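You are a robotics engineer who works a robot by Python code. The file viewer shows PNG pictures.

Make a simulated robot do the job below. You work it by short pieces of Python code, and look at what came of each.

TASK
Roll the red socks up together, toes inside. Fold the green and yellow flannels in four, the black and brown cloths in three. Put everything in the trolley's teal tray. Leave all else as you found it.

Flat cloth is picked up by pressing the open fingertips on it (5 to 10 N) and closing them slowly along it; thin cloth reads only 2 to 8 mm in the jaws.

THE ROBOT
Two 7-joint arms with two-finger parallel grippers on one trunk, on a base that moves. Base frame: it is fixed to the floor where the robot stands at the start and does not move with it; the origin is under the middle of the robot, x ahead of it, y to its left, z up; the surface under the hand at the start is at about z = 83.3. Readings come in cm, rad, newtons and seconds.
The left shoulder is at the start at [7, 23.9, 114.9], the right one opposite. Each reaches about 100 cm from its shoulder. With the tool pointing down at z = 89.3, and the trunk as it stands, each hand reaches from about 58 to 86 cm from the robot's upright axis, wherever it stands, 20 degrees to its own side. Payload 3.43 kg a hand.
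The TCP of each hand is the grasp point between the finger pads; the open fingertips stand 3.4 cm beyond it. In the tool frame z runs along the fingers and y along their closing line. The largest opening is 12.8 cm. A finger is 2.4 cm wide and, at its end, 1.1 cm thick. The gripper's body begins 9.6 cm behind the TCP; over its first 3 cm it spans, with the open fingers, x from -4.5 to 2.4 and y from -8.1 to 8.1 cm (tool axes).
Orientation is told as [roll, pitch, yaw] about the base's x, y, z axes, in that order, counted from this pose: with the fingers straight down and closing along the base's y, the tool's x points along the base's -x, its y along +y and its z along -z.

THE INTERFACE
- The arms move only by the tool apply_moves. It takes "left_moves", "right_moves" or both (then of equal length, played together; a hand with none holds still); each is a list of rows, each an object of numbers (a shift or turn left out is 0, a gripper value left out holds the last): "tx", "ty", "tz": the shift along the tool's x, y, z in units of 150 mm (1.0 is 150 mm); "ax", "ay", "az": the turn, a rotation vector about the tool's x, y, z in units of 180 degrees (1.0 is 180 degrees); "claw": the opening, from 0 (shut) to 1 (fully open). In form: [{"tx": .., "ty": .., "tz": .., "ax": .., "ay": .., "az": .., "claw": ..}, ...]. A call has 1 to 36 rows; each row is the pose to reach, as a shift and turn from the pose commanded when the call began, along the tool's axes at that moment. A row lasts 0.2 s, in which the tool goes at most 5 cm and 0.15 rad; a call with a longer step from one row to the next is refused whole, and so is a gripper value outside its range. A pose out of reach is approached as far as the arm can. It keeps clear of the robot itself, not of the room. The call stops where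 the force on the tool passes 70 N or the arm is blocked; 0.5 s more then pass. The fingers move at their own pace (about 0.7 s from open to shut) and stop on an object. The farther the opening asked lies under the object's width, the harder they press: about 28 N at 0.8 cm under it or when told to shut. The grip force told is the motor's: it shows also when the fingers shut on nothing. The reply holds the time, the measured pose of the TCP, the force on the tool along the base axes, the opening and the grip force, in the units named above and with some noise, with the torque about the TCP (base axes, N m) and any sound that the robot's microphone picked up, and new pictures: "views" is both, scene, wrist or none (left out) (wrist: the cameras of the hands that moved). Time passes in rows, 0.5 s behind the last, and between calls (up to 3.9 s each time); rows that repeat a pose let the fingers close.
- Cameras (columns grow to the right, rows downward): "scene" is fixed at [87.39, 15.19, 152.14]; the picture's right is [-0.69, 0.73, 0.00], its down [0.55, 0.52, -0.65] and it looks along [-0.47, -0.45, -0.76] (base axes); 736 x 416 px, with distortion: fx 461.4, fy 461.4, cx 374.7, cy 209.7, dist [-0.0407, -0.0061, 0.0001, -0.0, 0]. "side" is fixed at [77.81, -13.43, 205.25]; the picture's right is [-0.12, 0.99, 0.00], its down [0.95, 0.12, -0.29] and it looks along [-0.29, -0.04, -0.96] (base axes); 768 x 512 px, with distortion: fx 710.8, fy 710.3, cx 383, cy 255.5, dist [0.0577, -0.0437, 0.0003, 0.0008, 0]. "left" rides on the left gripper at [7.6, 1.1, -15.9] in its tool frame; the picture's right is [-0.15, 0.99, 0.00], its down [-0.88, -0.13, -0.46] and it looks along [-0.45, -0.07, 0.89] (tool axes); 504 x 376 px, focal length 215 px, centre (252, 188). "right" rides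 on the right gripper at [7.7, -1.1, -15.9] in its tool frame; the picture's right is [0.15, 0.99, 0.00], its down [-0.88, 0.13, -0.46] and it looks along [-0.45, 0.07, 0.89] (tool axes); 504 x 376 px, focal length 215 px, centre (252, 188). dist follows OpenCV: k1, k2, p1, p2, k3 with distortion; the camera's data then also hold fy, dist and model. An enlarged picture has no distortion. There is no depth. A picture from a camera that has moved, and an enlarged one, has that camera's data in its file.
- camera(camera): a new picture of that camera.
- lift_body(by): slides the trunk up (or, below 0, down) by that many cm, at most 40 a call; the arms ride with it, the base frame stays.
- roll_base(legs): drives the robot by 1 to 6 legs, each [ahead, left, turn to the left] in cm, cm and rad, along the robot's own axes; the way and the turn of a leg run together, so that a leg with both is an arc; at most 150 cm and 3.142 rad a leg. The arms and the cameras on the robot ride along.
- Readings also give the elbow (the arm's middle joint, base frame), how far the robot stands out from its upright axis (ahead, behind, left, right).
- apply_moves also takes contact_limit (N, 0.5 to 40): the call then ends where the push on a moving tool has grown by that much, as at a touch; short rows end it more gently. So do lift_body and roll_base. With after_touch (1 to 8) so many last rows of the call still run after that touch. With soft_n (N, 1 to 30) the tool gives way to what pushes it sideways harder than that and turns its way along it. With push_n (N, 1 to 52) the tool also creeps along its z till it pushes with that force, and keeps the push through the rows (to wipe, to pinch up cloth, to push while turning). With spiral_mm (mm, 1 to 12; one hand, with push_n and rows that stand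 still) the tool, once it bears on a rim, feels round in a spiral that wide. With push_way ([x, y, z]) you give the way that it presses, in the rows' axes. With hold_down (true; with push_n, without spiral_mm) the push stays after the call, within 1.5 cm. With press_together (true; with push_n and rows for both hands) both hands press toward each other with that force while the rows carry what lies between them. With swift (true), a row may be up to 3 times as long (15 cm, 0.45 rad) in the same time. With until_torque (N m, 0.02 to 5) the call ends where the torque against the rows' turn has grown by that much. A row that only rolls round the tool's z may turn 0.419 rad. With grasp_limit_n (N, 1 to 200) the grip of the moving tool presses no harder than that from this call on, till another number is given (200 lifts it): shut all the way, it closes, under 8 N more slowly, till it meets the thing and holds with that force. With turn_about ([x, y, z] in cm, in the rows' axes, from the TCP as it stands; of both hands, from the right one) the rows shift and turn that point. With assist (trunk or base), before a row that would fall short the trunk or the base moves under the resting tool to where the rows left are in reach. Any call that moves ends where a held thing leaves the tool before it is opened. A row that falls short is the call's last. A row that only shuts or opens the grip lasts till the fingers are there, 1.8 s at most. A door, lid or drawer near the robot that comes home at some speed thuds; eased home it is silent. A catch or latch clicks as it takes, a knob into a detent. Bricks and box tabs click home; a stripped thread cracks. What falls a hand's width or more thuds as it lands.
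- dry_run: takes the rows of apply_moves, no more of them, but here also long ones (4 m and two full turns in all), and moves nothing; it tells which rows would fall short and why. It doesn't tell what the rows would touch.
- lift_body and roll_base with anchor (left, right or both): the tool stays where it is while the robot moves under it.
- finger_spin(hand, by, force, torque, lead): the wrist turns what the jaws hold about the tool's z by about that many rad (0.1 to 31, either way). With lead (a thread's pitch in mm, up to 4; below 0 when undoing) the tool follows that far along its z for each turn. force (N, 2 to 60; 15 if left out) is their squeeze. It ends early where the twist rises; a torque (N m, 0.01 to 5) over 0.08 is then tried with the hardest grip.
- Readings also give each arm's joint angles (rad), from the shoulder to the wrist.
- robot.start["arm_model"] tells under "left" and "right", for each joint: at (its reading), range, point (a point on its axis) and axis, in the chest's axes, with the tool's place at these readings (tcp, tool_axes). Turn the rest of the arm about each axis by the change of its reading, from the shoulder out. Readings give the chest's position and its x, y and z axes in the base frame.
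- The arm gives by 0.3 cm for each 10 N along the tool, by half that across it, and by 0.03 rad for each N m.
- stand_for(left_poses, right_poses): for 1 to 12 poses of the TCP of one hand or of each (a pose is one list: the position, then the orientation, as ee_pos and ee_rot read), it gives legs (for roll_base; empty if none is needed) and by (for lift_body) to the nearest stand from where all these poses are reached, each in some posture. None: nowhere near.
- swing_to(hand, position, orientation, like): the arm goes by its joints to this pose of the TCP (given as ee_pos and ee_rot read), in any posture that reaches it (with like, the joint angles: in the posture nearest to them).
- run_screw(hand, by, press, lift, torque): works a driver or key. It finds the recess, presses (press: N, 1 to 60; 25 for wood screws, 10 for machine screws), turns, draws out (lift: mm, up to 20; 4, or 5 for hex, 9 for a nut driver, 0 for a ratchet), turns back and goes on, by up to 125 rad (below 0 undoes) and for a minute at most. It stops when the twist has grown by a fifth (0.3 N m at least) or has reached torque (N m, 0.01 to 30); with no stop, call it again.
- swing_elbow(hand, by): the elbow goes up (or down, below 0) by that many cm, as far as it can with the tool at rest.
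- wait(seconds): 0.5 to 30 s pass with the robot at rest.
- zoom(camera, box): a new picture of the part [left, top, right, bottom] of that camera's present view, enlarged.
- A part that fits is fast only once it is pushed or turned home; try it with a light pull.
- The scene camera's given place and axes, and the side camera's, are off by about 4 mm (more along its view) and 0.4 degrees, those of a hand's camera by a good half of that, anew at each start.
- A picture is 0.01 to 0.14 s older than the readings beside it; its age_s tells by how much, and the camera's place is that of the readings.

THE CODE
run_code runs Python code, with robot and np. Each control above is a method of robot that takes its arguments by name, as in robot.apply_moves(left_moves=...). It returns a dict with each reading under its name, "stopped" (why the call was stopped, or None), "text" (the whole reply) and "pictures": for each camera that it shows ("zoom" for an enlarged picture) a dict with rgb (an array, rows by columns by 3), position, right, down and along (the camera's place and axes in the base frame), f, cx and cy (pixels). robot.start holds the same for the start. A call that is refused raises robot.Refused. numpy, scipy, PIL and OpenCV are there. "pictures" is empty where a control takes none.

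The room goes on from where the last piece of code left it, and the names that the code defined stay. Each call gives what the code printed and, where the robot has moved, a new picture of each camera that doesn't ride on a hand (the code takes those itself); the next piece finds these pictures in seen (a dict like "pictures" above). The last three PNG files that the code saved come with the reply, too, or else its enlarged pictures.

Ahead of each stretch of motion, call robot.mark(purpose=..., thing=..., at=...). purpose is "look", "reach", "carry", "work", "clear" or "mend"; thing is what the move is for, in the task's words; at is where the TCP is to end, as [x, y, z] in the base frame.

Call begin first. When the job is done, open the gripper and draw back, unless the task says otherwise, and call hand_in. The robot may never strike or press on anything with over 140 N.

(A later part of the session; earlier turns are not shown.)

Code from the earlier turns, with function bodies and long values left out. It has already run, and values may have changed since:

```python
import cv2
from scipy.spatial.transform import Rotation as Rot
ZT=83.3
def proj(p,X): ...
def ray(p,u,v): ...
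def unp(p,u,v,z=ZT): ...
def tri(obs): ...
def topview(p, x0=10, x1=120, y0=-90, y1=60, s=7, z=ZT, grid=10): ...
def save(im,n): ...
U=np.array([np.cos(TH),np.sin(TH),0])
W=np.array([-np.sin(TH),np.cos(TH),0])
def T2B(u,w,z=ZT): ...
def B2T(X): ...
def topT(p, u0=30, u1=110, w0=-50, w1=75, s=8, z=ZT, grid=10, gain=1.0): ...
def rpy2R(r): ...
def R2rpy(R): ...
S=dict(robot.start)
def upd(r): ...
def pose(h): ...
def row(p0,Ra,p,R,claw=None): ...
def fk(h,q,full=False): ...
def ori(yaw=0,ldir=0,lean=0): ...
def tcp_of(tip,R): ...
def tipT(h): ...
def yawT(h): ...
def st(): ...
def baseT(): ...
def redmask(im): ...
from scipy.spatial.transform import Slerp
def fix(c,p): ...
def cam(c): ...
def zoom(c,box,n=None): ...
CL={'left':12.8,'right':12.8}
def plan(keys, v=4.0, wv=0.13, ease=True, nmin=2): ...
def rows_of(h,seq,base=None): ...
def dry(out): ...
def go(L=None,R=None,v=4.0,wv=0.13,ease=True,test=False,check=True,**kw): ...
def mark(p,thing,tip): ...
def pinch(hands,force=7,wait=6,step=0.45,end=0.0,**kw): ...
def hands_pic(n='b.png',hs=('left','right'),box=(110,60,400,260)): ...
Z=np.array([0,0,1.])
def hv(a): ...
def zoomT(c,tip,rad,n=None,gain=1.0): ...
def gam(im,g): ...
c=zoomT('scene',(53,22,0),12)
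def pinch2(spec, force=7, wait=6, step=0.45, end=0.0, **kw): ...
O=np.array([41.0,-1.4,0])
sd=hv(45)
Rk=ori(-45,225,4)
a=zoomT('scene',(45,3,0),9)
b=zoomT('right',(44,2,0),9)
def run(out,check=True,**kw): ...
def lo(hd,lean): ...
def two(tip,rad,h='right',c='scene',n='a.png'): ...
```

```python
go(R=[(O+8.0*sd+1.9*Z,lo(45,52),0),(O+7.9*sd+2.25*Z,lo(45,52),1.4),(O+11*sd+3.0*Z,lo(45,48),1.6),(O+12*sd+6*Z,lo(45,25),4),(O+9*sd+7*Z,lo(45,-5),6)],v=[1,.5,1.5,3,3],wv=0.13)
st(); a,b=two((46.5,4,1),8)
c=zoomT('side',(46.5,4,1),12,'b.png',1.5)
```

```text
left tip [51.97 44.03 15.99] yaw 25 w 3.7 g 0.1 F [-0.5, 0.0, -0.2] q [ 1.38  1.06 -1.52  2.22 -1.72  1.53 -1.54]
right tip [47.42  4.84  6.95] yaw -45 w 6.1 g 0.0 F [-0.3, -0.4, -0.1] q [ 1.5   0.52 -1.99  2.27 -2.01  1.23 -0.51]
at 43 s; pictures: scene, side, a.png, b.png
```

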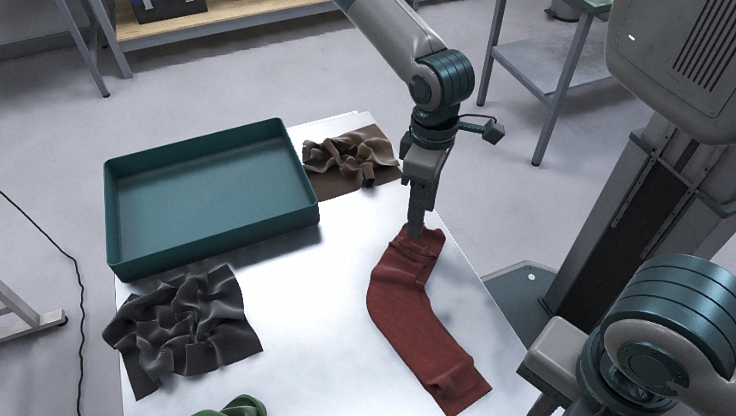

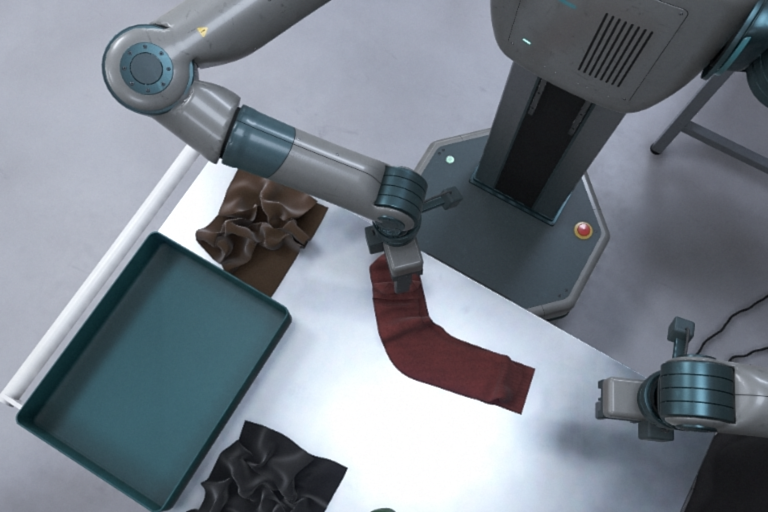

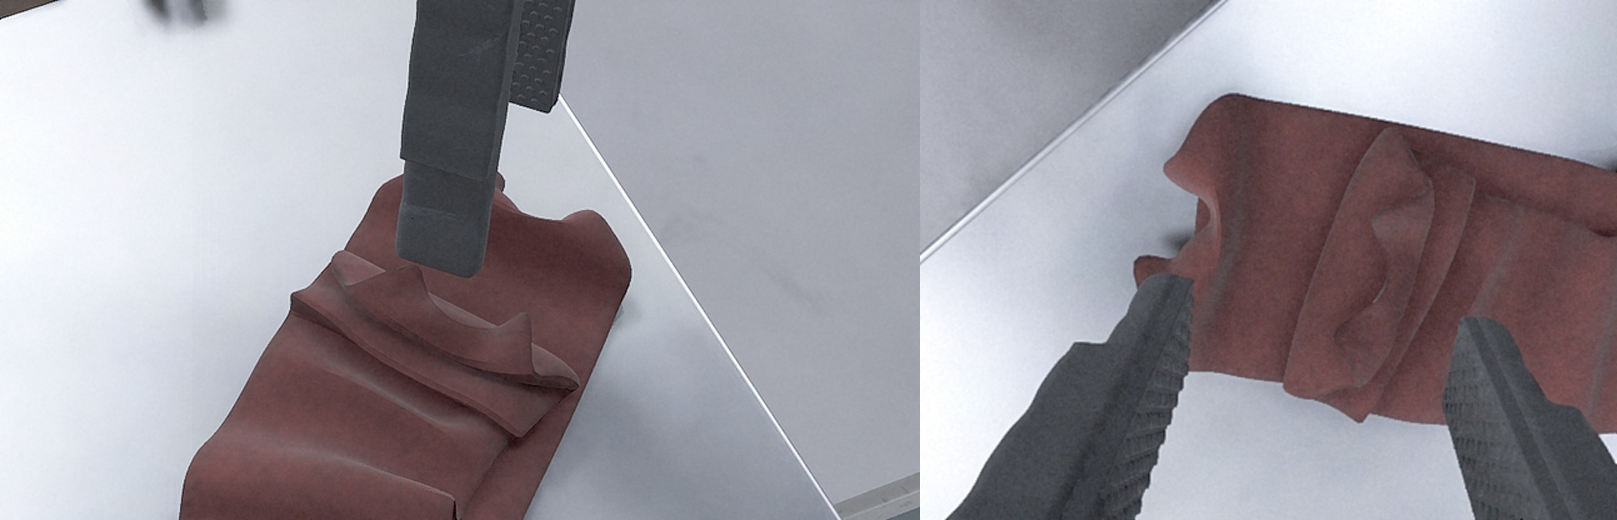

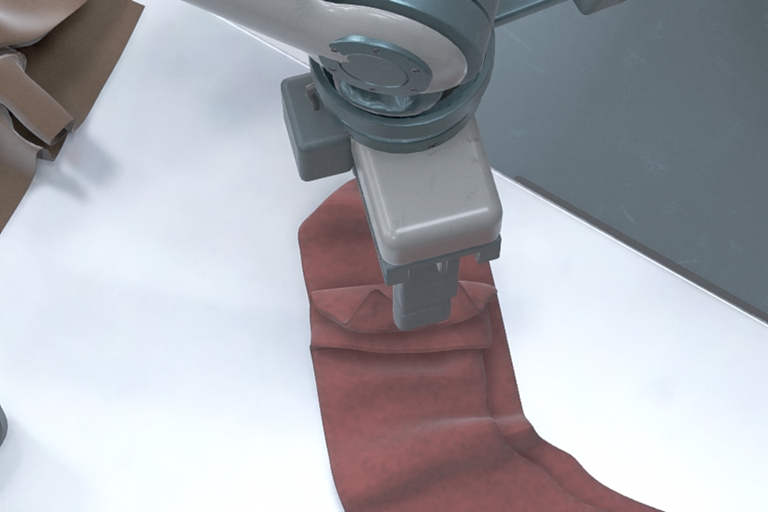

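```python
def topS(p,O,hd,s0,s1,t0,t1,z=0,sc=40,gain=1.5,grid=1):
    # strip frame: right = along heading hd, down = to the right-hand side (hd-90)
    ss=s0+(np.arange(int((s1-s0)*sc))+.5)/sc; ts=t0+(np.arange(int((t1-t0)*sc))+.5)/sc
    Sg,Tg=np.meshgrid(ss,ts); Q=O+Sg[...,None]*hv(hd)+Tg[...,None]*hv(hd-90)
    X=Q[...,0:1]*U+Q[...,1:2]*W+np.array([0,0,ZT+z]); uv=proj(p,X).astype(np.float32)
    im=gam(cv2.remap(p['rgb'],uv[...,0],uv[...,1],cv2.INTER_CUBIC),gain); ov=im.copy()
    for s_ in np.arange(np.ceil(s0/2)*2,s1,2): cv2.line(ov,(int((s_-s0)*sc),0),(int((s_-s0)*sc),im.shape[0]),(0,200,255),1)
    for t_ in np.arange(np.ceil(t0/2)*2,t1,2): cv2.line(ov,(0,int((t_-t0)*sc)),(im.shape[1],int((t_-t0)*sc)),(0,200,255),1)
    im=cv2.addWeighted(ov,.3,im,.7,0)
    for s_ in np.arange(np.ceil(s0/2)*2,s1,2): cv2.putText(im,'%d'%s_,(int((s_-s0)*sc)+2,14),0,.45,(255,80,0),1,cv2.LINE_AA)
    for t_ in np.arange(np.ceil(t0/2)*2,t1,2): cv2.putText(im,'%d'%t_,(2,int((t_-t0)*sc)-2),0,.45,(255,80,0),1,cv2.LINE_AA)
    return im
b2=zoomT('right',(48,6,0),14); a2=zoomT('scene',(50,8,0),14)
save(np.vstack([topS(p,O,45,-2,28,-8,7,z=0.8) for p in (b2,a2)]),'a.png')
def ST(X,O=O,hd=45): t=B2T(X); t[2]-=ZT; return np.array([(t-O)@hv(hd),(t-O)@hv(hd-90),t[2]])
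k1=416/520; k2=376/520
for nm,pa,pb in [('top spike near',(526,314),(1373-920,218)),('top spike far',(415,267),(1337-920,330)),('bundle corner near',(578,387),(1390-920,128)),('pleat far',(291,297),(1362-920,422))]:
    X,e=tri([(a,pa[0]*k1,pa[1]*k1),(b,pb[0]*k2,pb[1]*k2)]); print(nm,ST(X),e[0])
```

```text
top spike near [10.29 -2.43  3.13] 0.24745914161081684
top spike far [9.83 1.09 3.06] 0.14312728312728856
bundle corner near [10.71 -4.47  0.91] 0.16127316287602622
pleat far [11.37  4.54  1.88] 0.2488390176087588
at 43 s; pictures: a.png
```

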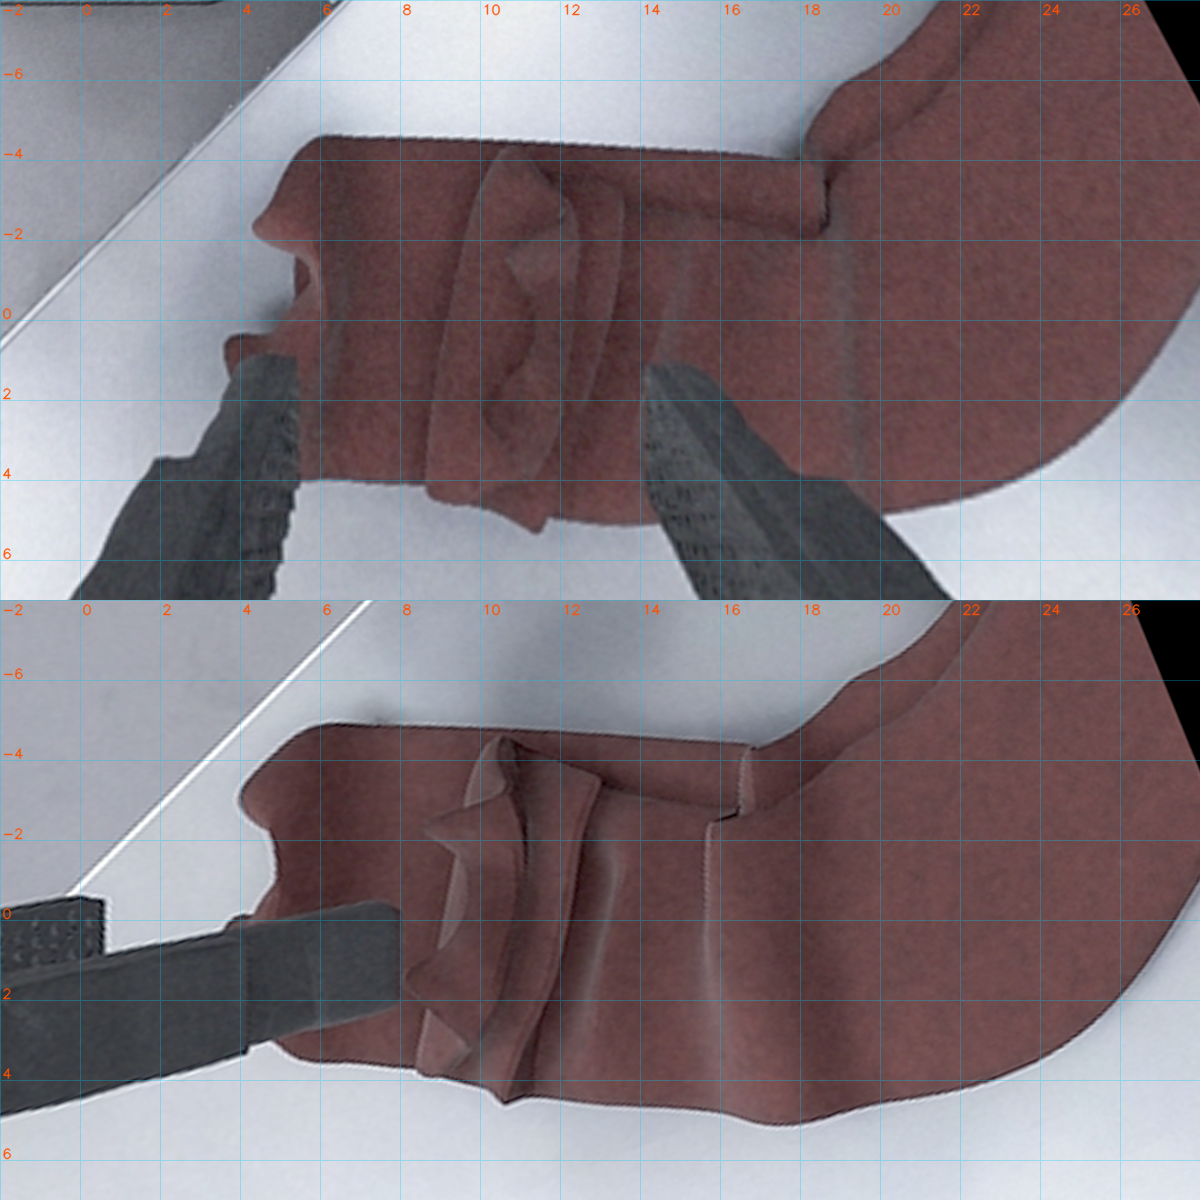

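```python
def pose(h):
    p=np.array(S[h+'_ee_pos'],float); R=rpy2R(S[h+'_ee_rot']); F=np.array(S[h+'_ft_force'],float)
    fz=-F@R[:,2]
    if fz>2.5: p=p+0.03*fz*R[:,2]      # pressed: the commanded pose lies deeper
    return p,R
def sp(s,t=0,h=0,O_=None,hd=45): return (O if O_ is None else O_)+s*hv(hd)+t*hv(hd-90)+h*Z
mark('mend','red socks',sp(5.3,-0.6,0.4))
go(R=[(sp(5.4,-0.6,3.5),lo(45,0),3.0),(sp(5.3,-0.6,0.45),lo(45,0),3.0),(sp(5.3,-0.6,0.45),lo(45,0),1.5),(sp(5.3,-0.6,0.45),lo(45,0),0),(sp(5.3,-0.6,0.45),lo(45,0),0)],v=2.2)
st()
if S['right_gripper_width']>0.15:
    mark('work','red socks',sp(14.3,-0.3,2))
    go(R=[(sp(6.2,-0.6,2.8),lo(45,5),0),(sp(9.5,-0.5,4.6),lo(45,18),0),(sp(13.2,-0.3,3.9),lo(45,32),0),(sp(14.4,-0.3,2.3),lo(45,36),0)],v=1.6)
st(); a,b=two(sp(12,0,1),8)
```

```text
left tip [51.97 44.03 15.99] yaw 25 w 3.7 g 0.1 F [-0.7, -0.4, -0.2] q [ 1.38  1.06 -1.52  2.22 -1.72  1.53 -1.54]
right tip [44.31  2.74  0.47] yaw -45 w 0.32 g 27.8 F [-0.1, 0.0, 0.5] q [ 1.38  0.5  -2.06  2.21 -2.08  1.23 -0.52]
left tip [51.97 44.03 15.99] yaw 25 w 3.7 g 0.0 F [-0.6, -0.5, -0.4] q [ 1.38  1.05 -1.52  2.22 -1.72  1.53 -1.54]
right tip [50.97  9.04  2.36] yaw -45 w 0.32 g 28.0 F [0.2, 1.5, 0.4] q [ 1.39  0.05 -2.01  1.39 -1.33  1.62 -1.01]
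at 47 s; pictures: scene, side, a.png
```

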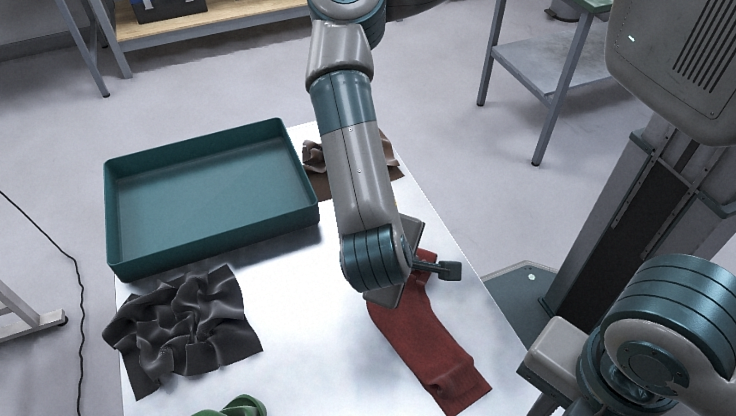

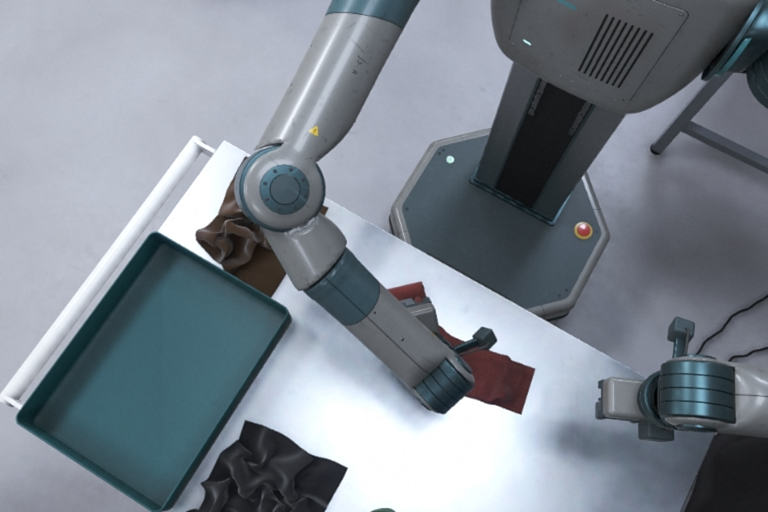

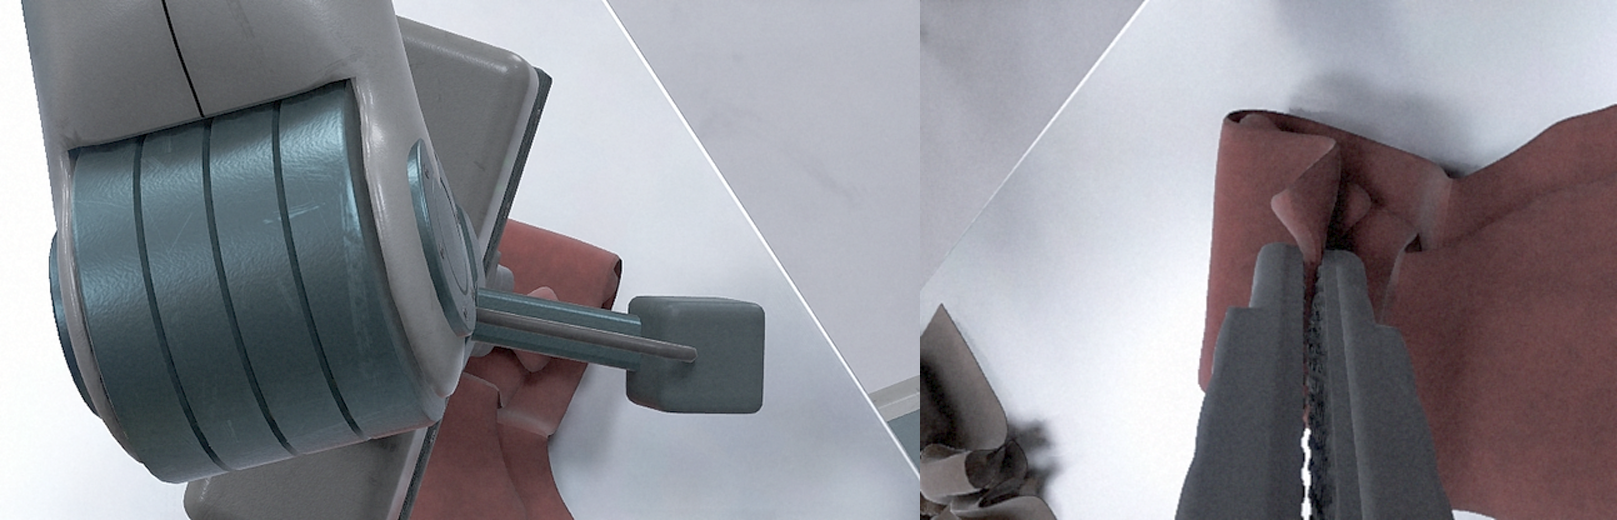

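```python
go(R=[(sp(15.0,-0.3,2.3),lo(45,36),0),(sp(14.9,-0.3,2.5),lo(45,36),1.4),(sp(16.6,-0.3,4.9),lo(45,34),1.8),(sp(15,-0.3,7.5),lo(45,10),5),(sp(12,-0.3,7.5),lo(45,-15),6)],v=[1,.5,1.5,3,3],wv=0.13)
st(); a,b=two(sp(13,0,1),8)
save(np.vstack([topS(p,O,45,4,30,-8,7,z=1.2) for p in (zoomT('right',sp(15),14),zoomT('scene',sp(15),14))]),'b.png')
```

```text
left tip [51.97 44.03 15.98] yaw 25 w 3.7 g 0.1 F [-0.3, -0.3, 0.0] q [ 1.38  1.06 -1.52  2.22 -1.72  1.53 -1.54]
right tip [49.29  7.26  7.48] yaw -45 w 6.02 g 0.0 F [0.2, -0.1, 0.0] q [ 1.47  0.54 -1.99  2.31 -2.21  1.18 -0.43]
at 50 s; pictures: scene, side, a.png, b.png
```

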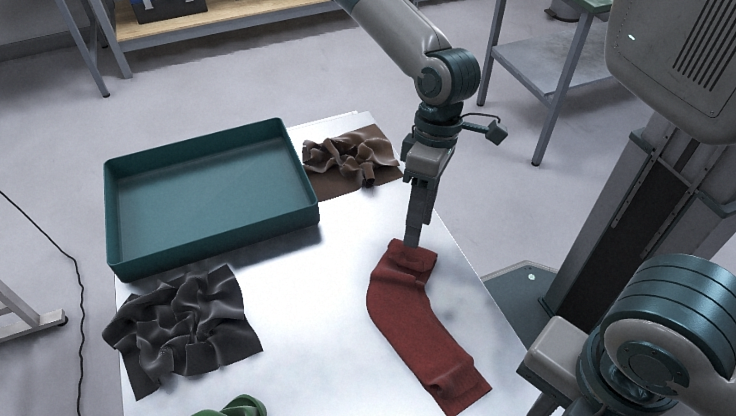

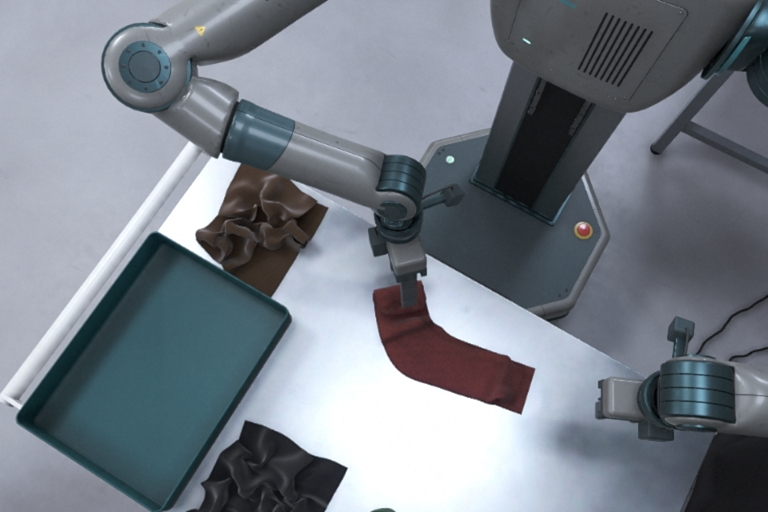

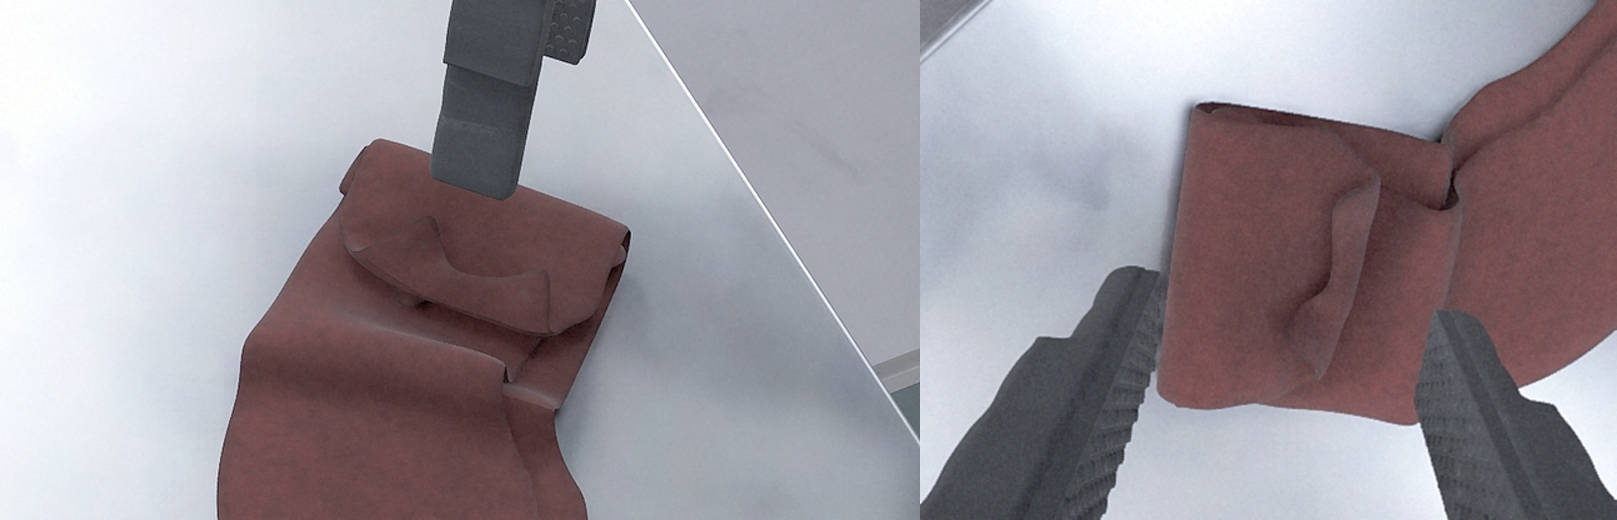

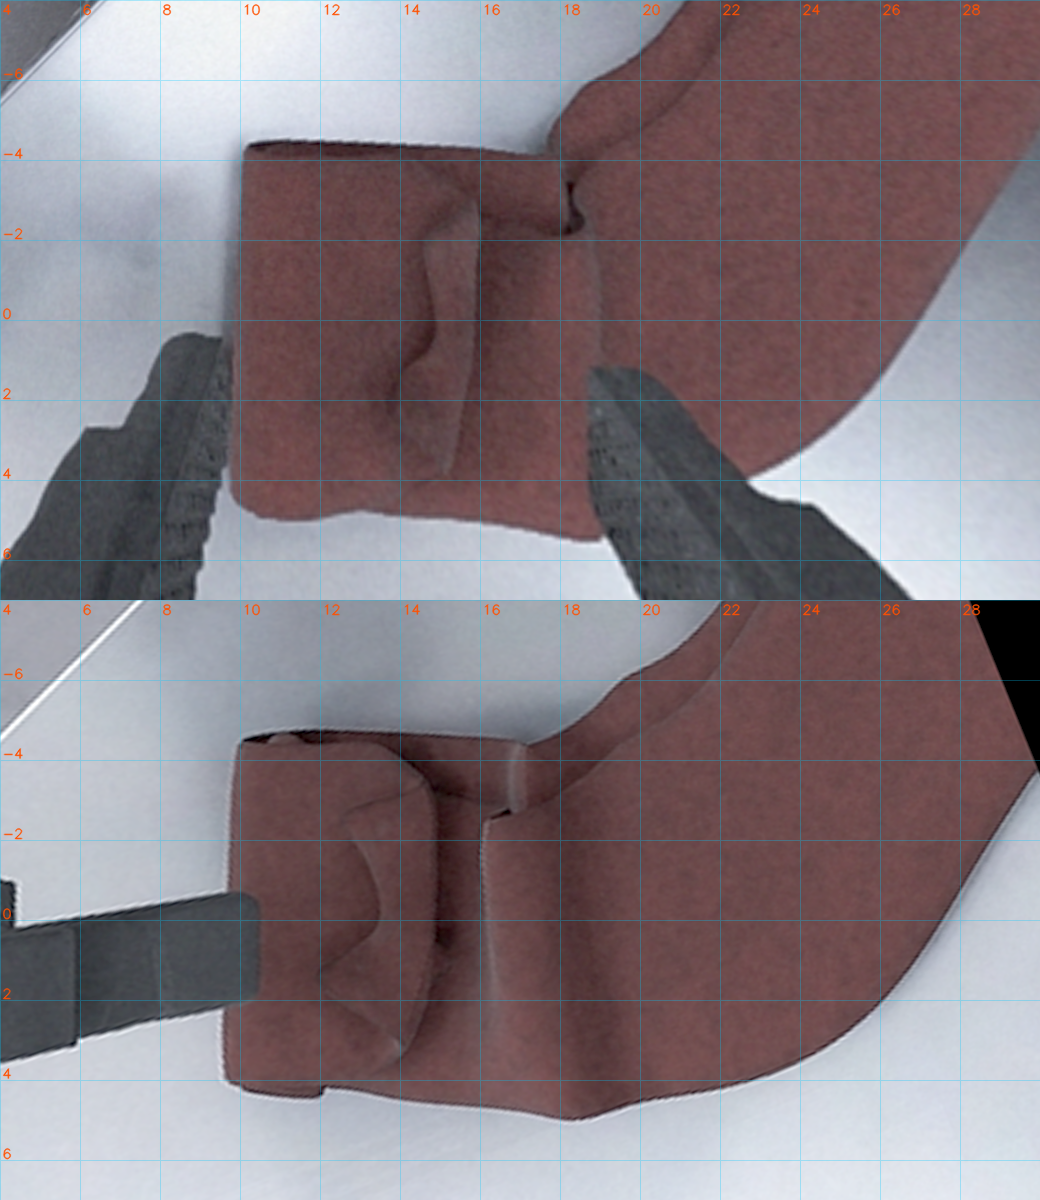

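```python
def jaw(rear_s,rear_h,g,lean,t=0,O_=None,hd=45):
    # key pose from the inner tip edge of the rear finger
    a=np.radians(lean); return (sp(rear_s+g/2*np.cos(a),t,rear_h-g/2*np.sin(a),O_,hd),lo(hd,lean),g)
mark('work','red socks',sp(11,0,2))
k=[jaw(9.0,3.2,7.2,-10,0.1),jaw(9.1,0.35,7.0,-10,0.1),jaw(9.5,0.35,4.5,-10,0.1),jaw(9.9,0.5,2.2,-10,0.1),jaw(10.4,0.7,0.0,-10,0.1),jaw(10.4,0.7,0.0,-10,0.1)]
k[4]=(sp(10.8,0.1,0.75),lo(45,-10),0); k[5]=k[4]
out=plan({'right':k[:2]},v=2.2)
def seg(h,keys,n):
    # n evenly spaced rows between successive keys
    res=[]
    for (a,b),m in zip(zip(keys[:-1],keys[1:]),n):
        sl=Slerp([0,1],Rot.from_matrix(np.array([a[1],b[1]])))
        for i in range(1,m+1):
            f=i/m; R=sl(f).as_matrix(); res.append((tcp_of(np.array(a[0])*(1-f)+np.array(b[0])*f,R),R,a[2]*(1-f)+b[2]*f))
    return res
out['right']+=seg('right',k[1:],[3,3,3,1])
run(out); st(); a,b=two(sp(12,0,1),8)
```

```text
left tip [51.97 44.03 15.98] yaw 25 w 3.7 g 0.0 F [-0.1, -0.1, -0.1] q [ 1.38  1.06 -1.52  2.22 -1.72  1.53 -1.54]
right tip [48.74  6.22  0.79] yaw -45 w 0.95 g 28.1 F [0.1, 0.4, 0.6] q [ 1.38  0.5  -2.05  2.18 -2.23  1.14 -0.48]
at 54 s; pictures: scene, side, a.png
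```

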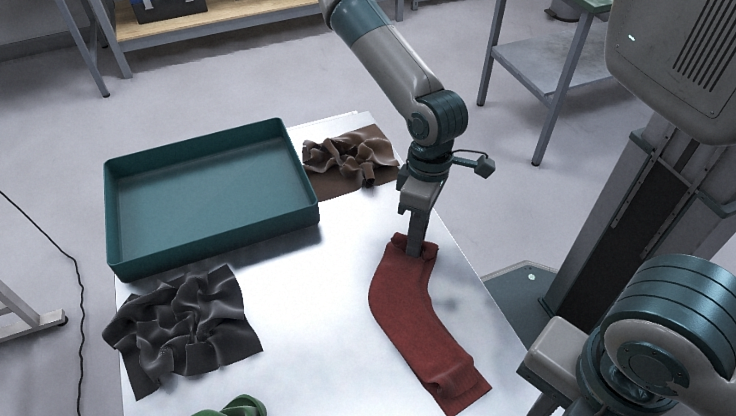

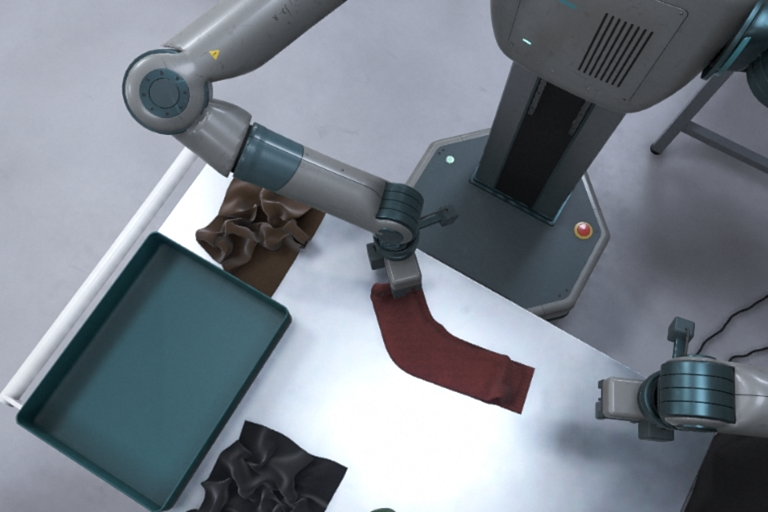

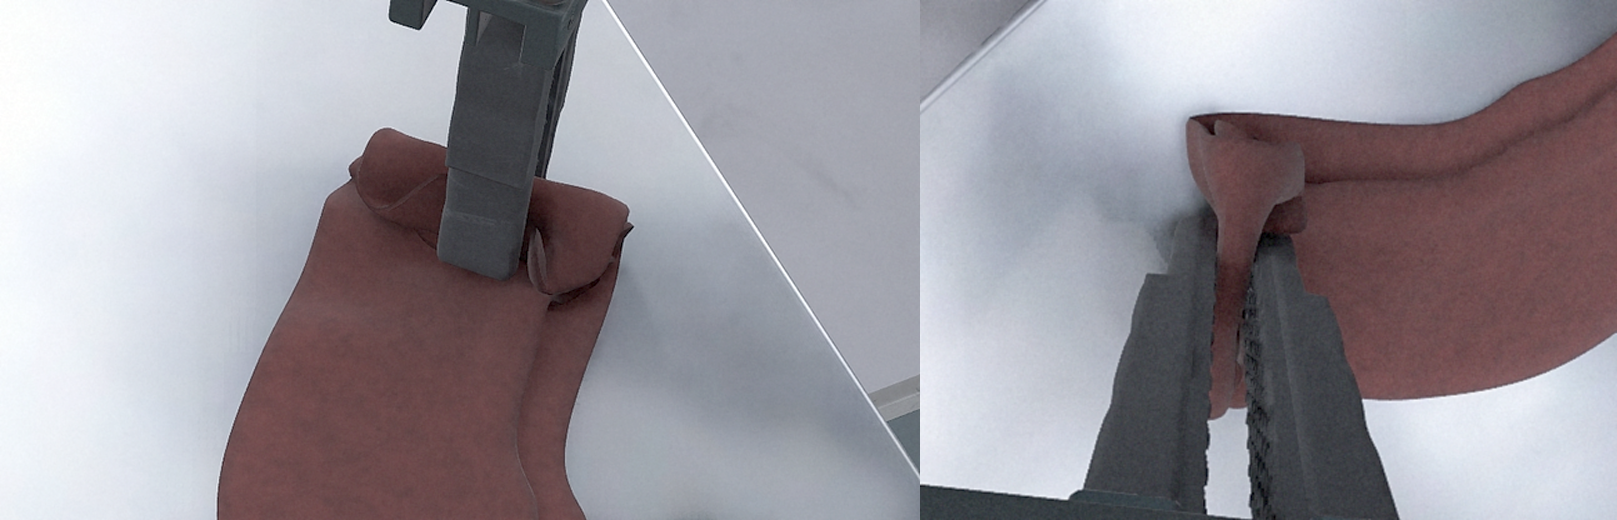

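```python
def release_keys(s,h,lean,g0,t=0,O_=None,hd=45,out_len=3.6):
    a=np.radians(lean); ax=np.array([np.sin(a),np.cos(a)]); up=np.array([-np.cos(a),np.sin(a)])
    g=g0+1.0; c=np.array([s,h])+0.5*up; e=c+out_len*ax
    return [(sp(c[0],t,c[1],O_,hd),lo(hd,lean),g),(sp(e[0],t,e[1]+0.2,O_,hd),lo(hd,lean),g+0.3)]
k=[(sp(11.0,0.1,2.0),lo(45,8),0),(sp(11.6,0.1,2.6),lo(45,32),0),(sp(12.6,0.1,2.25),lo(45,56),0)]
out=plan({'right':k},v=1.6,wv=0.13)
rk=release_keys(12.6,2.25,56,0.95,0.1); k0=(k[-1][0],k[-1][1],0.9)
out['right']+=seg('right',[k0]+rk+[(sp(16.5,0.1,7.5),lo(45,35),3.5),(sp(13.5,0.1,8),lo(45,-10),5)],[2,3,3,7])
run(out); st(); a,b=two(sp(14,0,1),8)
save(np.vstack([topS(p,O,45,4,30,-8,7,z=1.2) for p in (zoomT('right',sp(15),14),zoomT('scene',sp(15),14))]),'b.png')
```

```text
left tip [51.98 44.06 15.98] yaw 25 w 3.7 g 0.0 F [0.3, 0.1, 0.0] q [ 1.38  1.06 -1.52  2.22 -1.72  1.53 -1.54]
right tip [50.59  8.12  7.95] yaw -45 w 5.05 g 0.1 F [-0.2, 0.0, -0.1] q [ 1.55  0.47 -2.01  2.23 -2.05  1.15 -0.47]
at 60 s; pictures: scene, side, a.png, b.png
```

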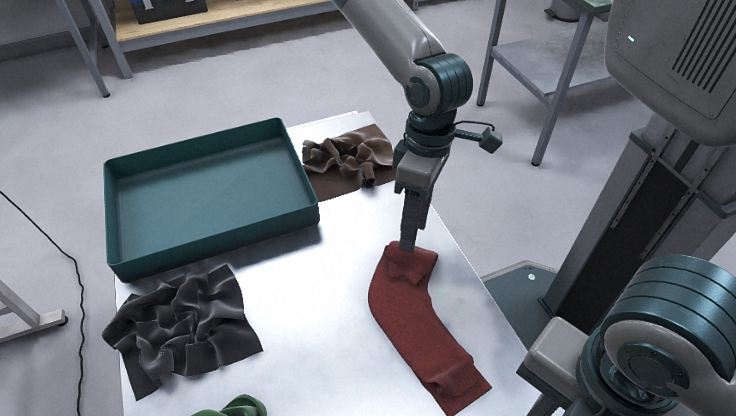

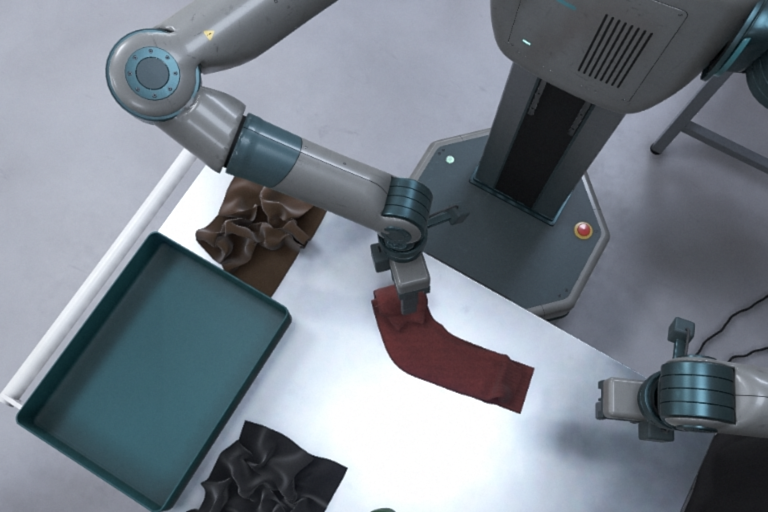

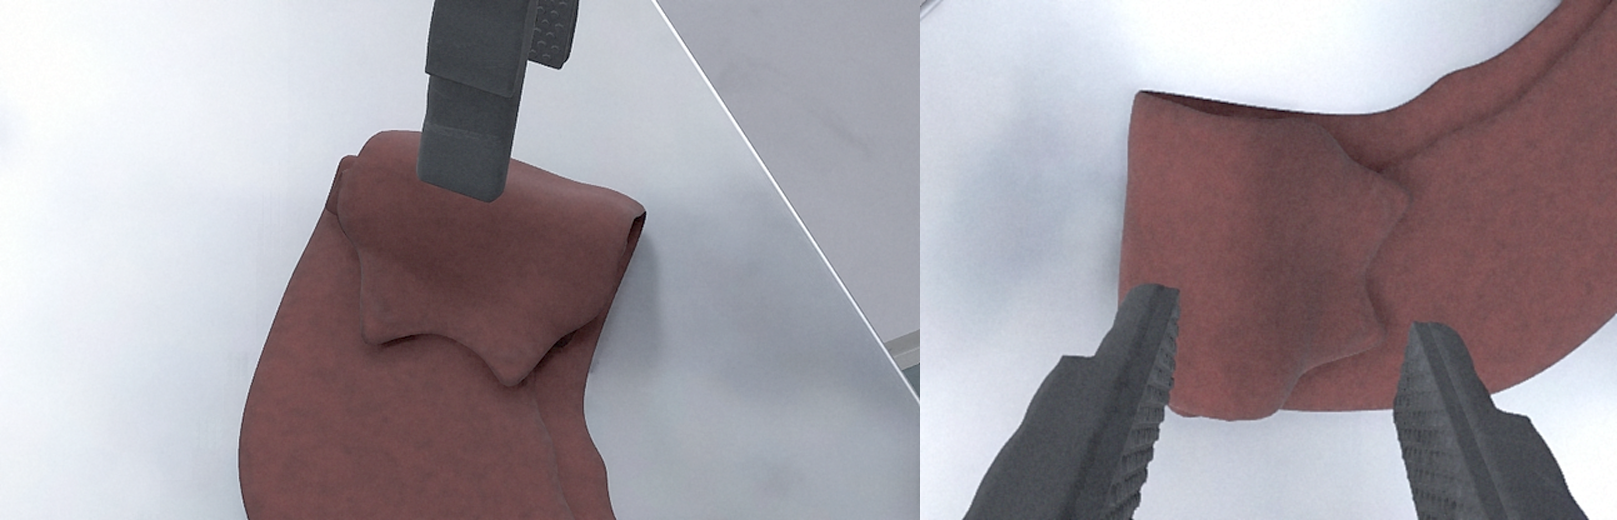

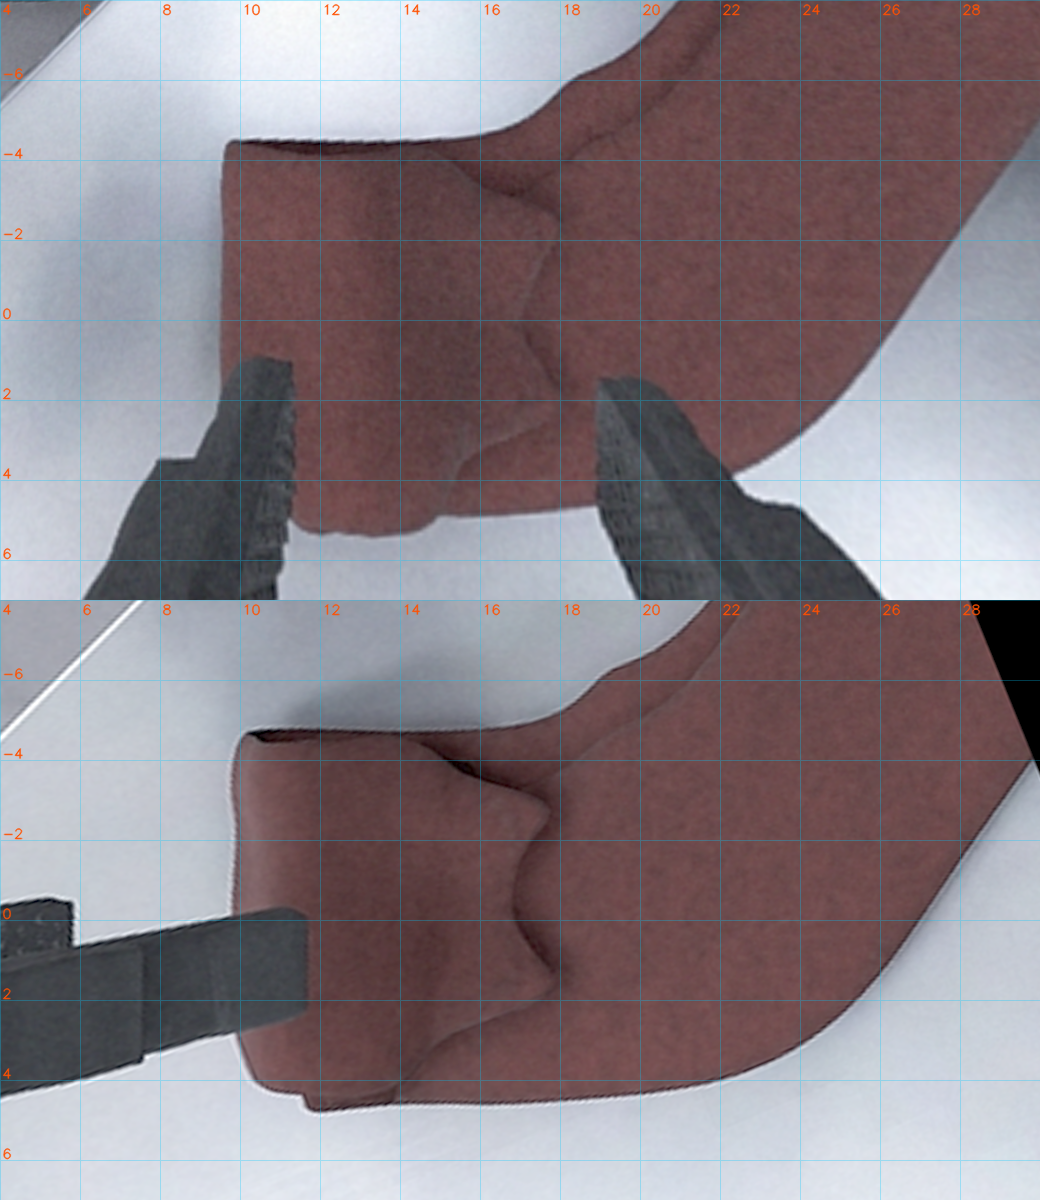

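```python
mark('mend','red socks',sp(10.5,-0.5,0.7))
k=[jaw(9.1,3.4,8.9,0,-0.5),jaw(9.1,0.52,8.9,0,-0.5),jaw(9.5,0.55,6.3,0,-0.5),jaw(9.9,0.7,3.5,0,-0.5),jaw(10.0,0.7,1.0,0,-0.5),(sp(10.5,-0.5,0.7),lo(45,0),0),(sp(10.5,-0.5,0.7),lo(45,0),0)]
out=plan({'right':k[:2]},v=2.2)
out['right']+=seg('right',k[1:],[3,3,3,1,1])
run(out); st(); a,b=two(sp(12,0,1.5),7)
```

```text
left tip [51.97 44.06 15.98] yaw 25 w 3.7 g 0.0 F [-0.1, -0.4, -0.4] q [ 1.38  1.06 -1.52  2.22 -1.72  1.53 -1.54]
right tip [48.06  6.32  0.76] yaw -45 w 1.11 g 27.9 F [0.2, 0.2, 0.4] q [ 1.45  0.39 -2.09  2.08 -1.97  1.15 -0.55]
at 64 s; pictures: scene, side, a.png
```

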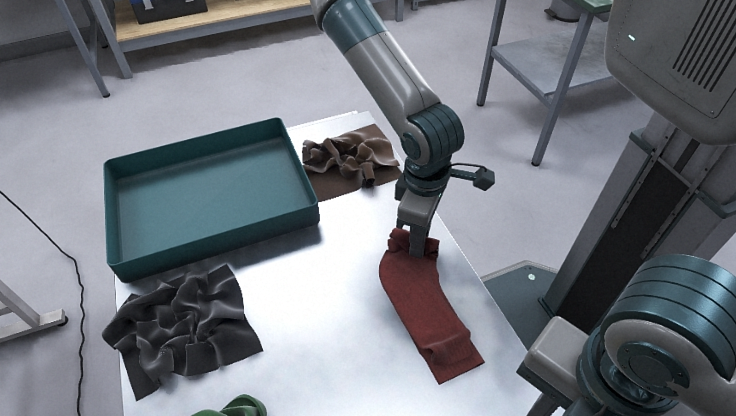

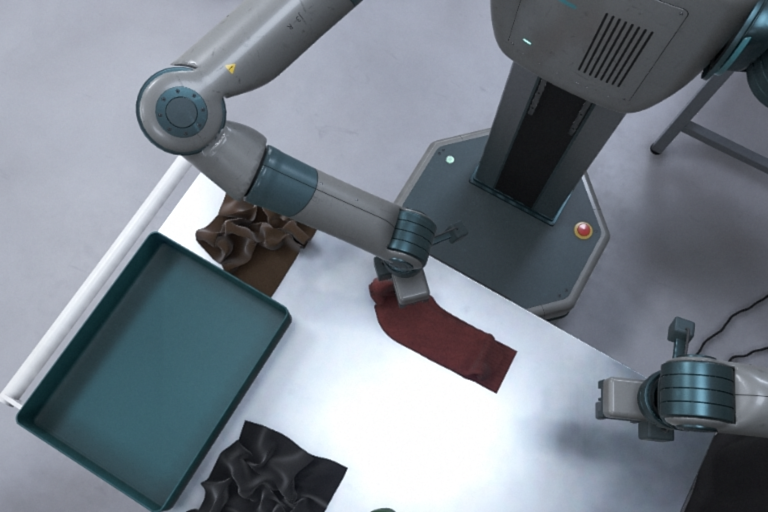

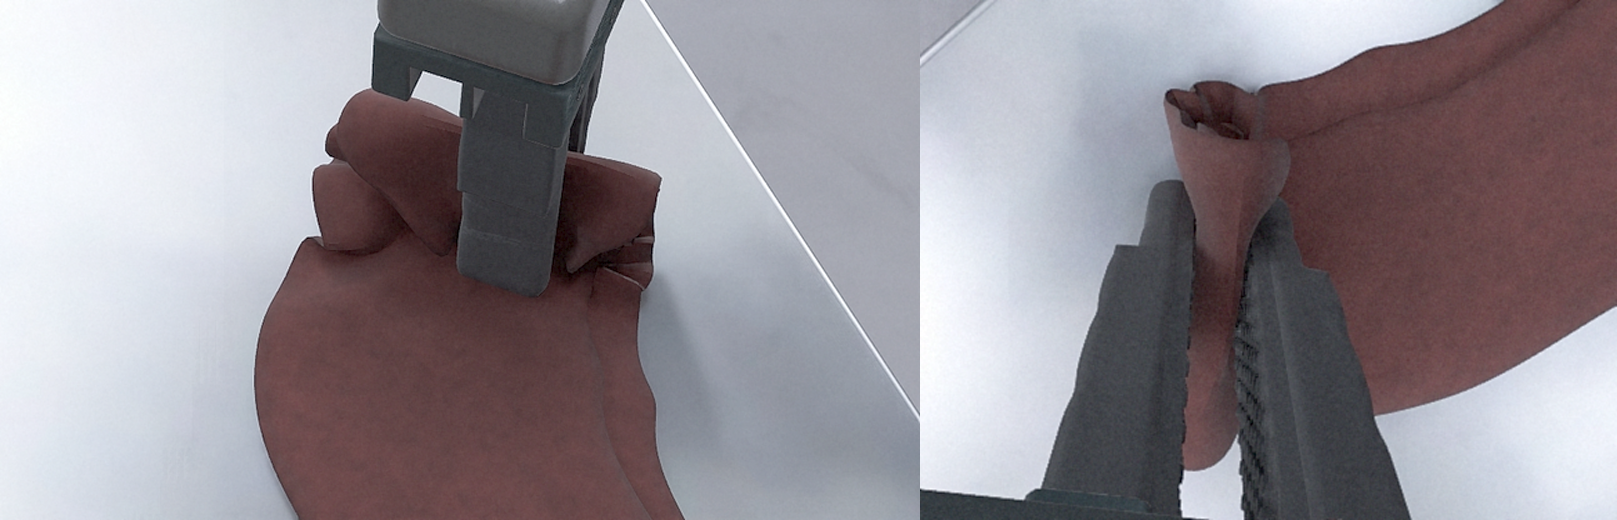

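```python
save(np.vstack([topS(p,O,45,4,34,-18,7,z=0.6,sc=28) for p in (zoomT('side',sp(18,-5),20),zoomT('scene',sp(18,-5),18))]),'b.png')
z=zoomT('right',sp(10.5,-4,2),3.5,'a.png',1.6)
k1=416/520; k2=376/520
for nm,pa,pb in [('loop near top',(661,176),(1166-920,95))]:
    X,e=tri([(a,pa[0]*k1,pa[1]*k1),(b,pb[0]*k2,pb[1]*k2)]); print(nm,ST(X),e[0])
```

```text
loop near top [ 8.74 -4.36  3.43] 0.06655718793945097
at 64 s; pictures: b.png, a.png
```

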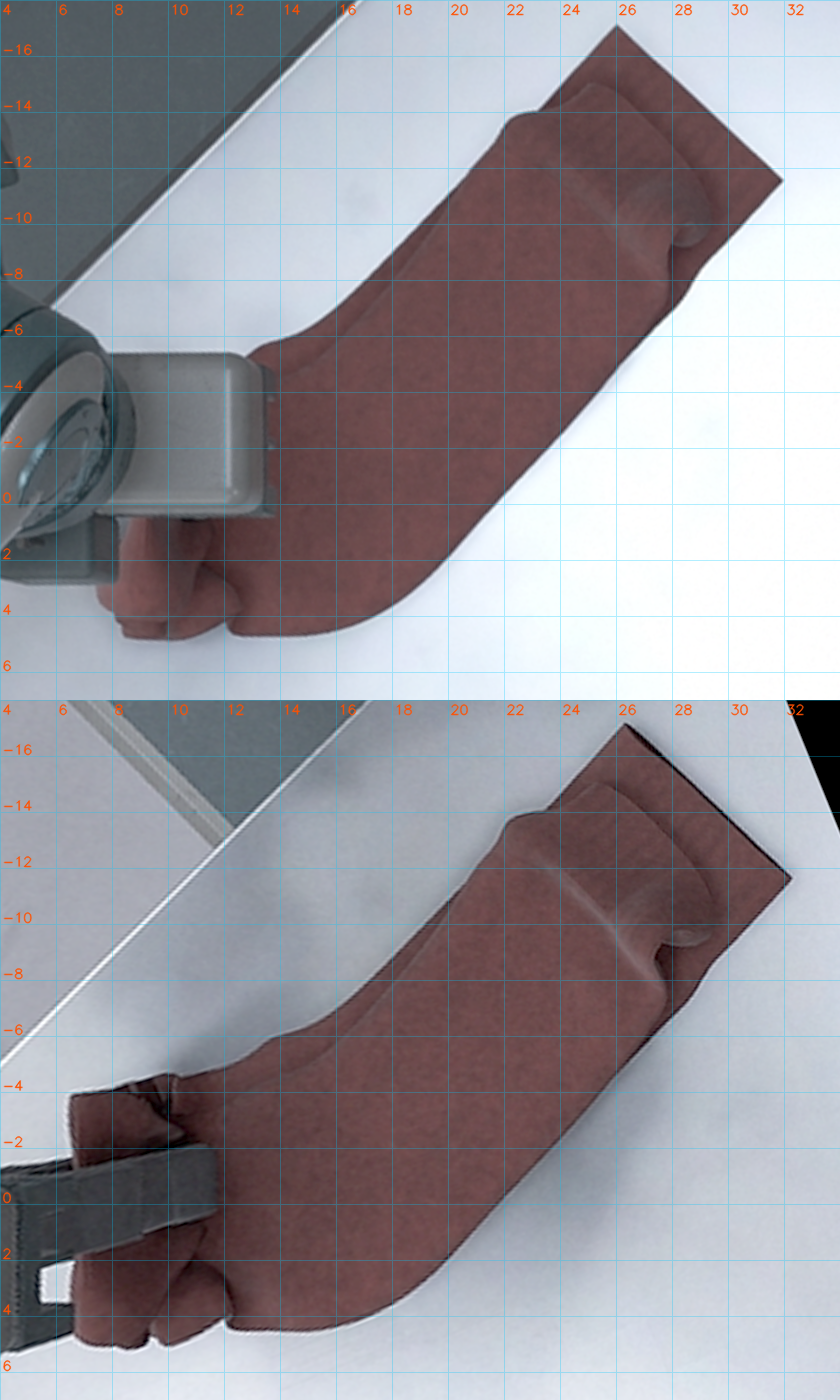

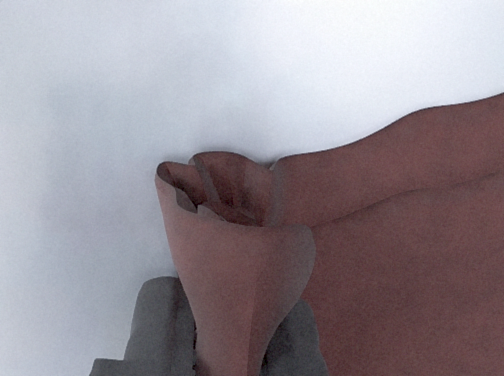

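```python
mark('mend','red socks',sp(18,-1,0.5))
RL=ori(0,80,38)
pin=sp(18,-1,0)
go(L=[(pin+7*hv(85)+9*Z,RL,0.5),(pin+0.6*hv(80)+1.9*Z,RL,0)],v=[4,2.5])
def press(h,force=5,n=7,**kw):
    p,R=pose(h); return run({h:[(p,R,CL[h])]*n},check=False,push_n=force,**kw)
press('left',5,hold_down=True,push_way=[float(x) for x in pose('left')[1].T@np.array([0,0,-1.])])
st()
k=[(sp(10.5,-0.5,0.75),lo(45,0),1.0),(sp(10.3,-0.5,1.3),lo(45,0),1.0),(sp(10.1,-0.5,1.3),lo(45,0),2.2),(sp(5.2,-0.5,1.3),lo(45,0),2.2)]
rows_=seg('right',k,[1,2,8]); rows_[0]=(rows_[0][0],rows_[0][1],0)
run({'right':rows_}); st()
a,b=two(sp(9,0,1.5),8)
save(np.vstack([topS(p,O,45,0,34,-18,7,z=0.6,sc=26) for p in (zoomT('right',sp(12,-2),16),zoomT('scene',sp(16,-5),18))]),'b.png')
```

```text
left tip [53.17 12.54  1.65] yaw 3 w 0.0 g 21.7 F [0.1, -1.0, 4.2] q [ 0.99  0.61 -1.51  1.85 -1.73  0.88 -2.03]
right tip [48.04  6.29  0.73] yaw -45 w 1.11 g 28.1 F [0.4, 0.3, 0.9] q [ 1.45  0.39 -2.09  2.09 -1.97  1.15 -0.55]
left tip [53.23 12.52  1.48] yaw 3 w 0.0 g 22.4 F [-0.2, -0.7, 3.7] q [ 0.99  0.6  -1.51  1.84 -1.73  0.88 -2.04]
right tip [44.35  2.58  1.24] yaw -45 w 2.19 g 0.2 F [0.2, 0.3, -0.3] q [ 1.45  0.48 -2.13  2.23 -2.07  1.17 -0.46]
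at 71 s; pictures: scene, side, a.png, b.png
```

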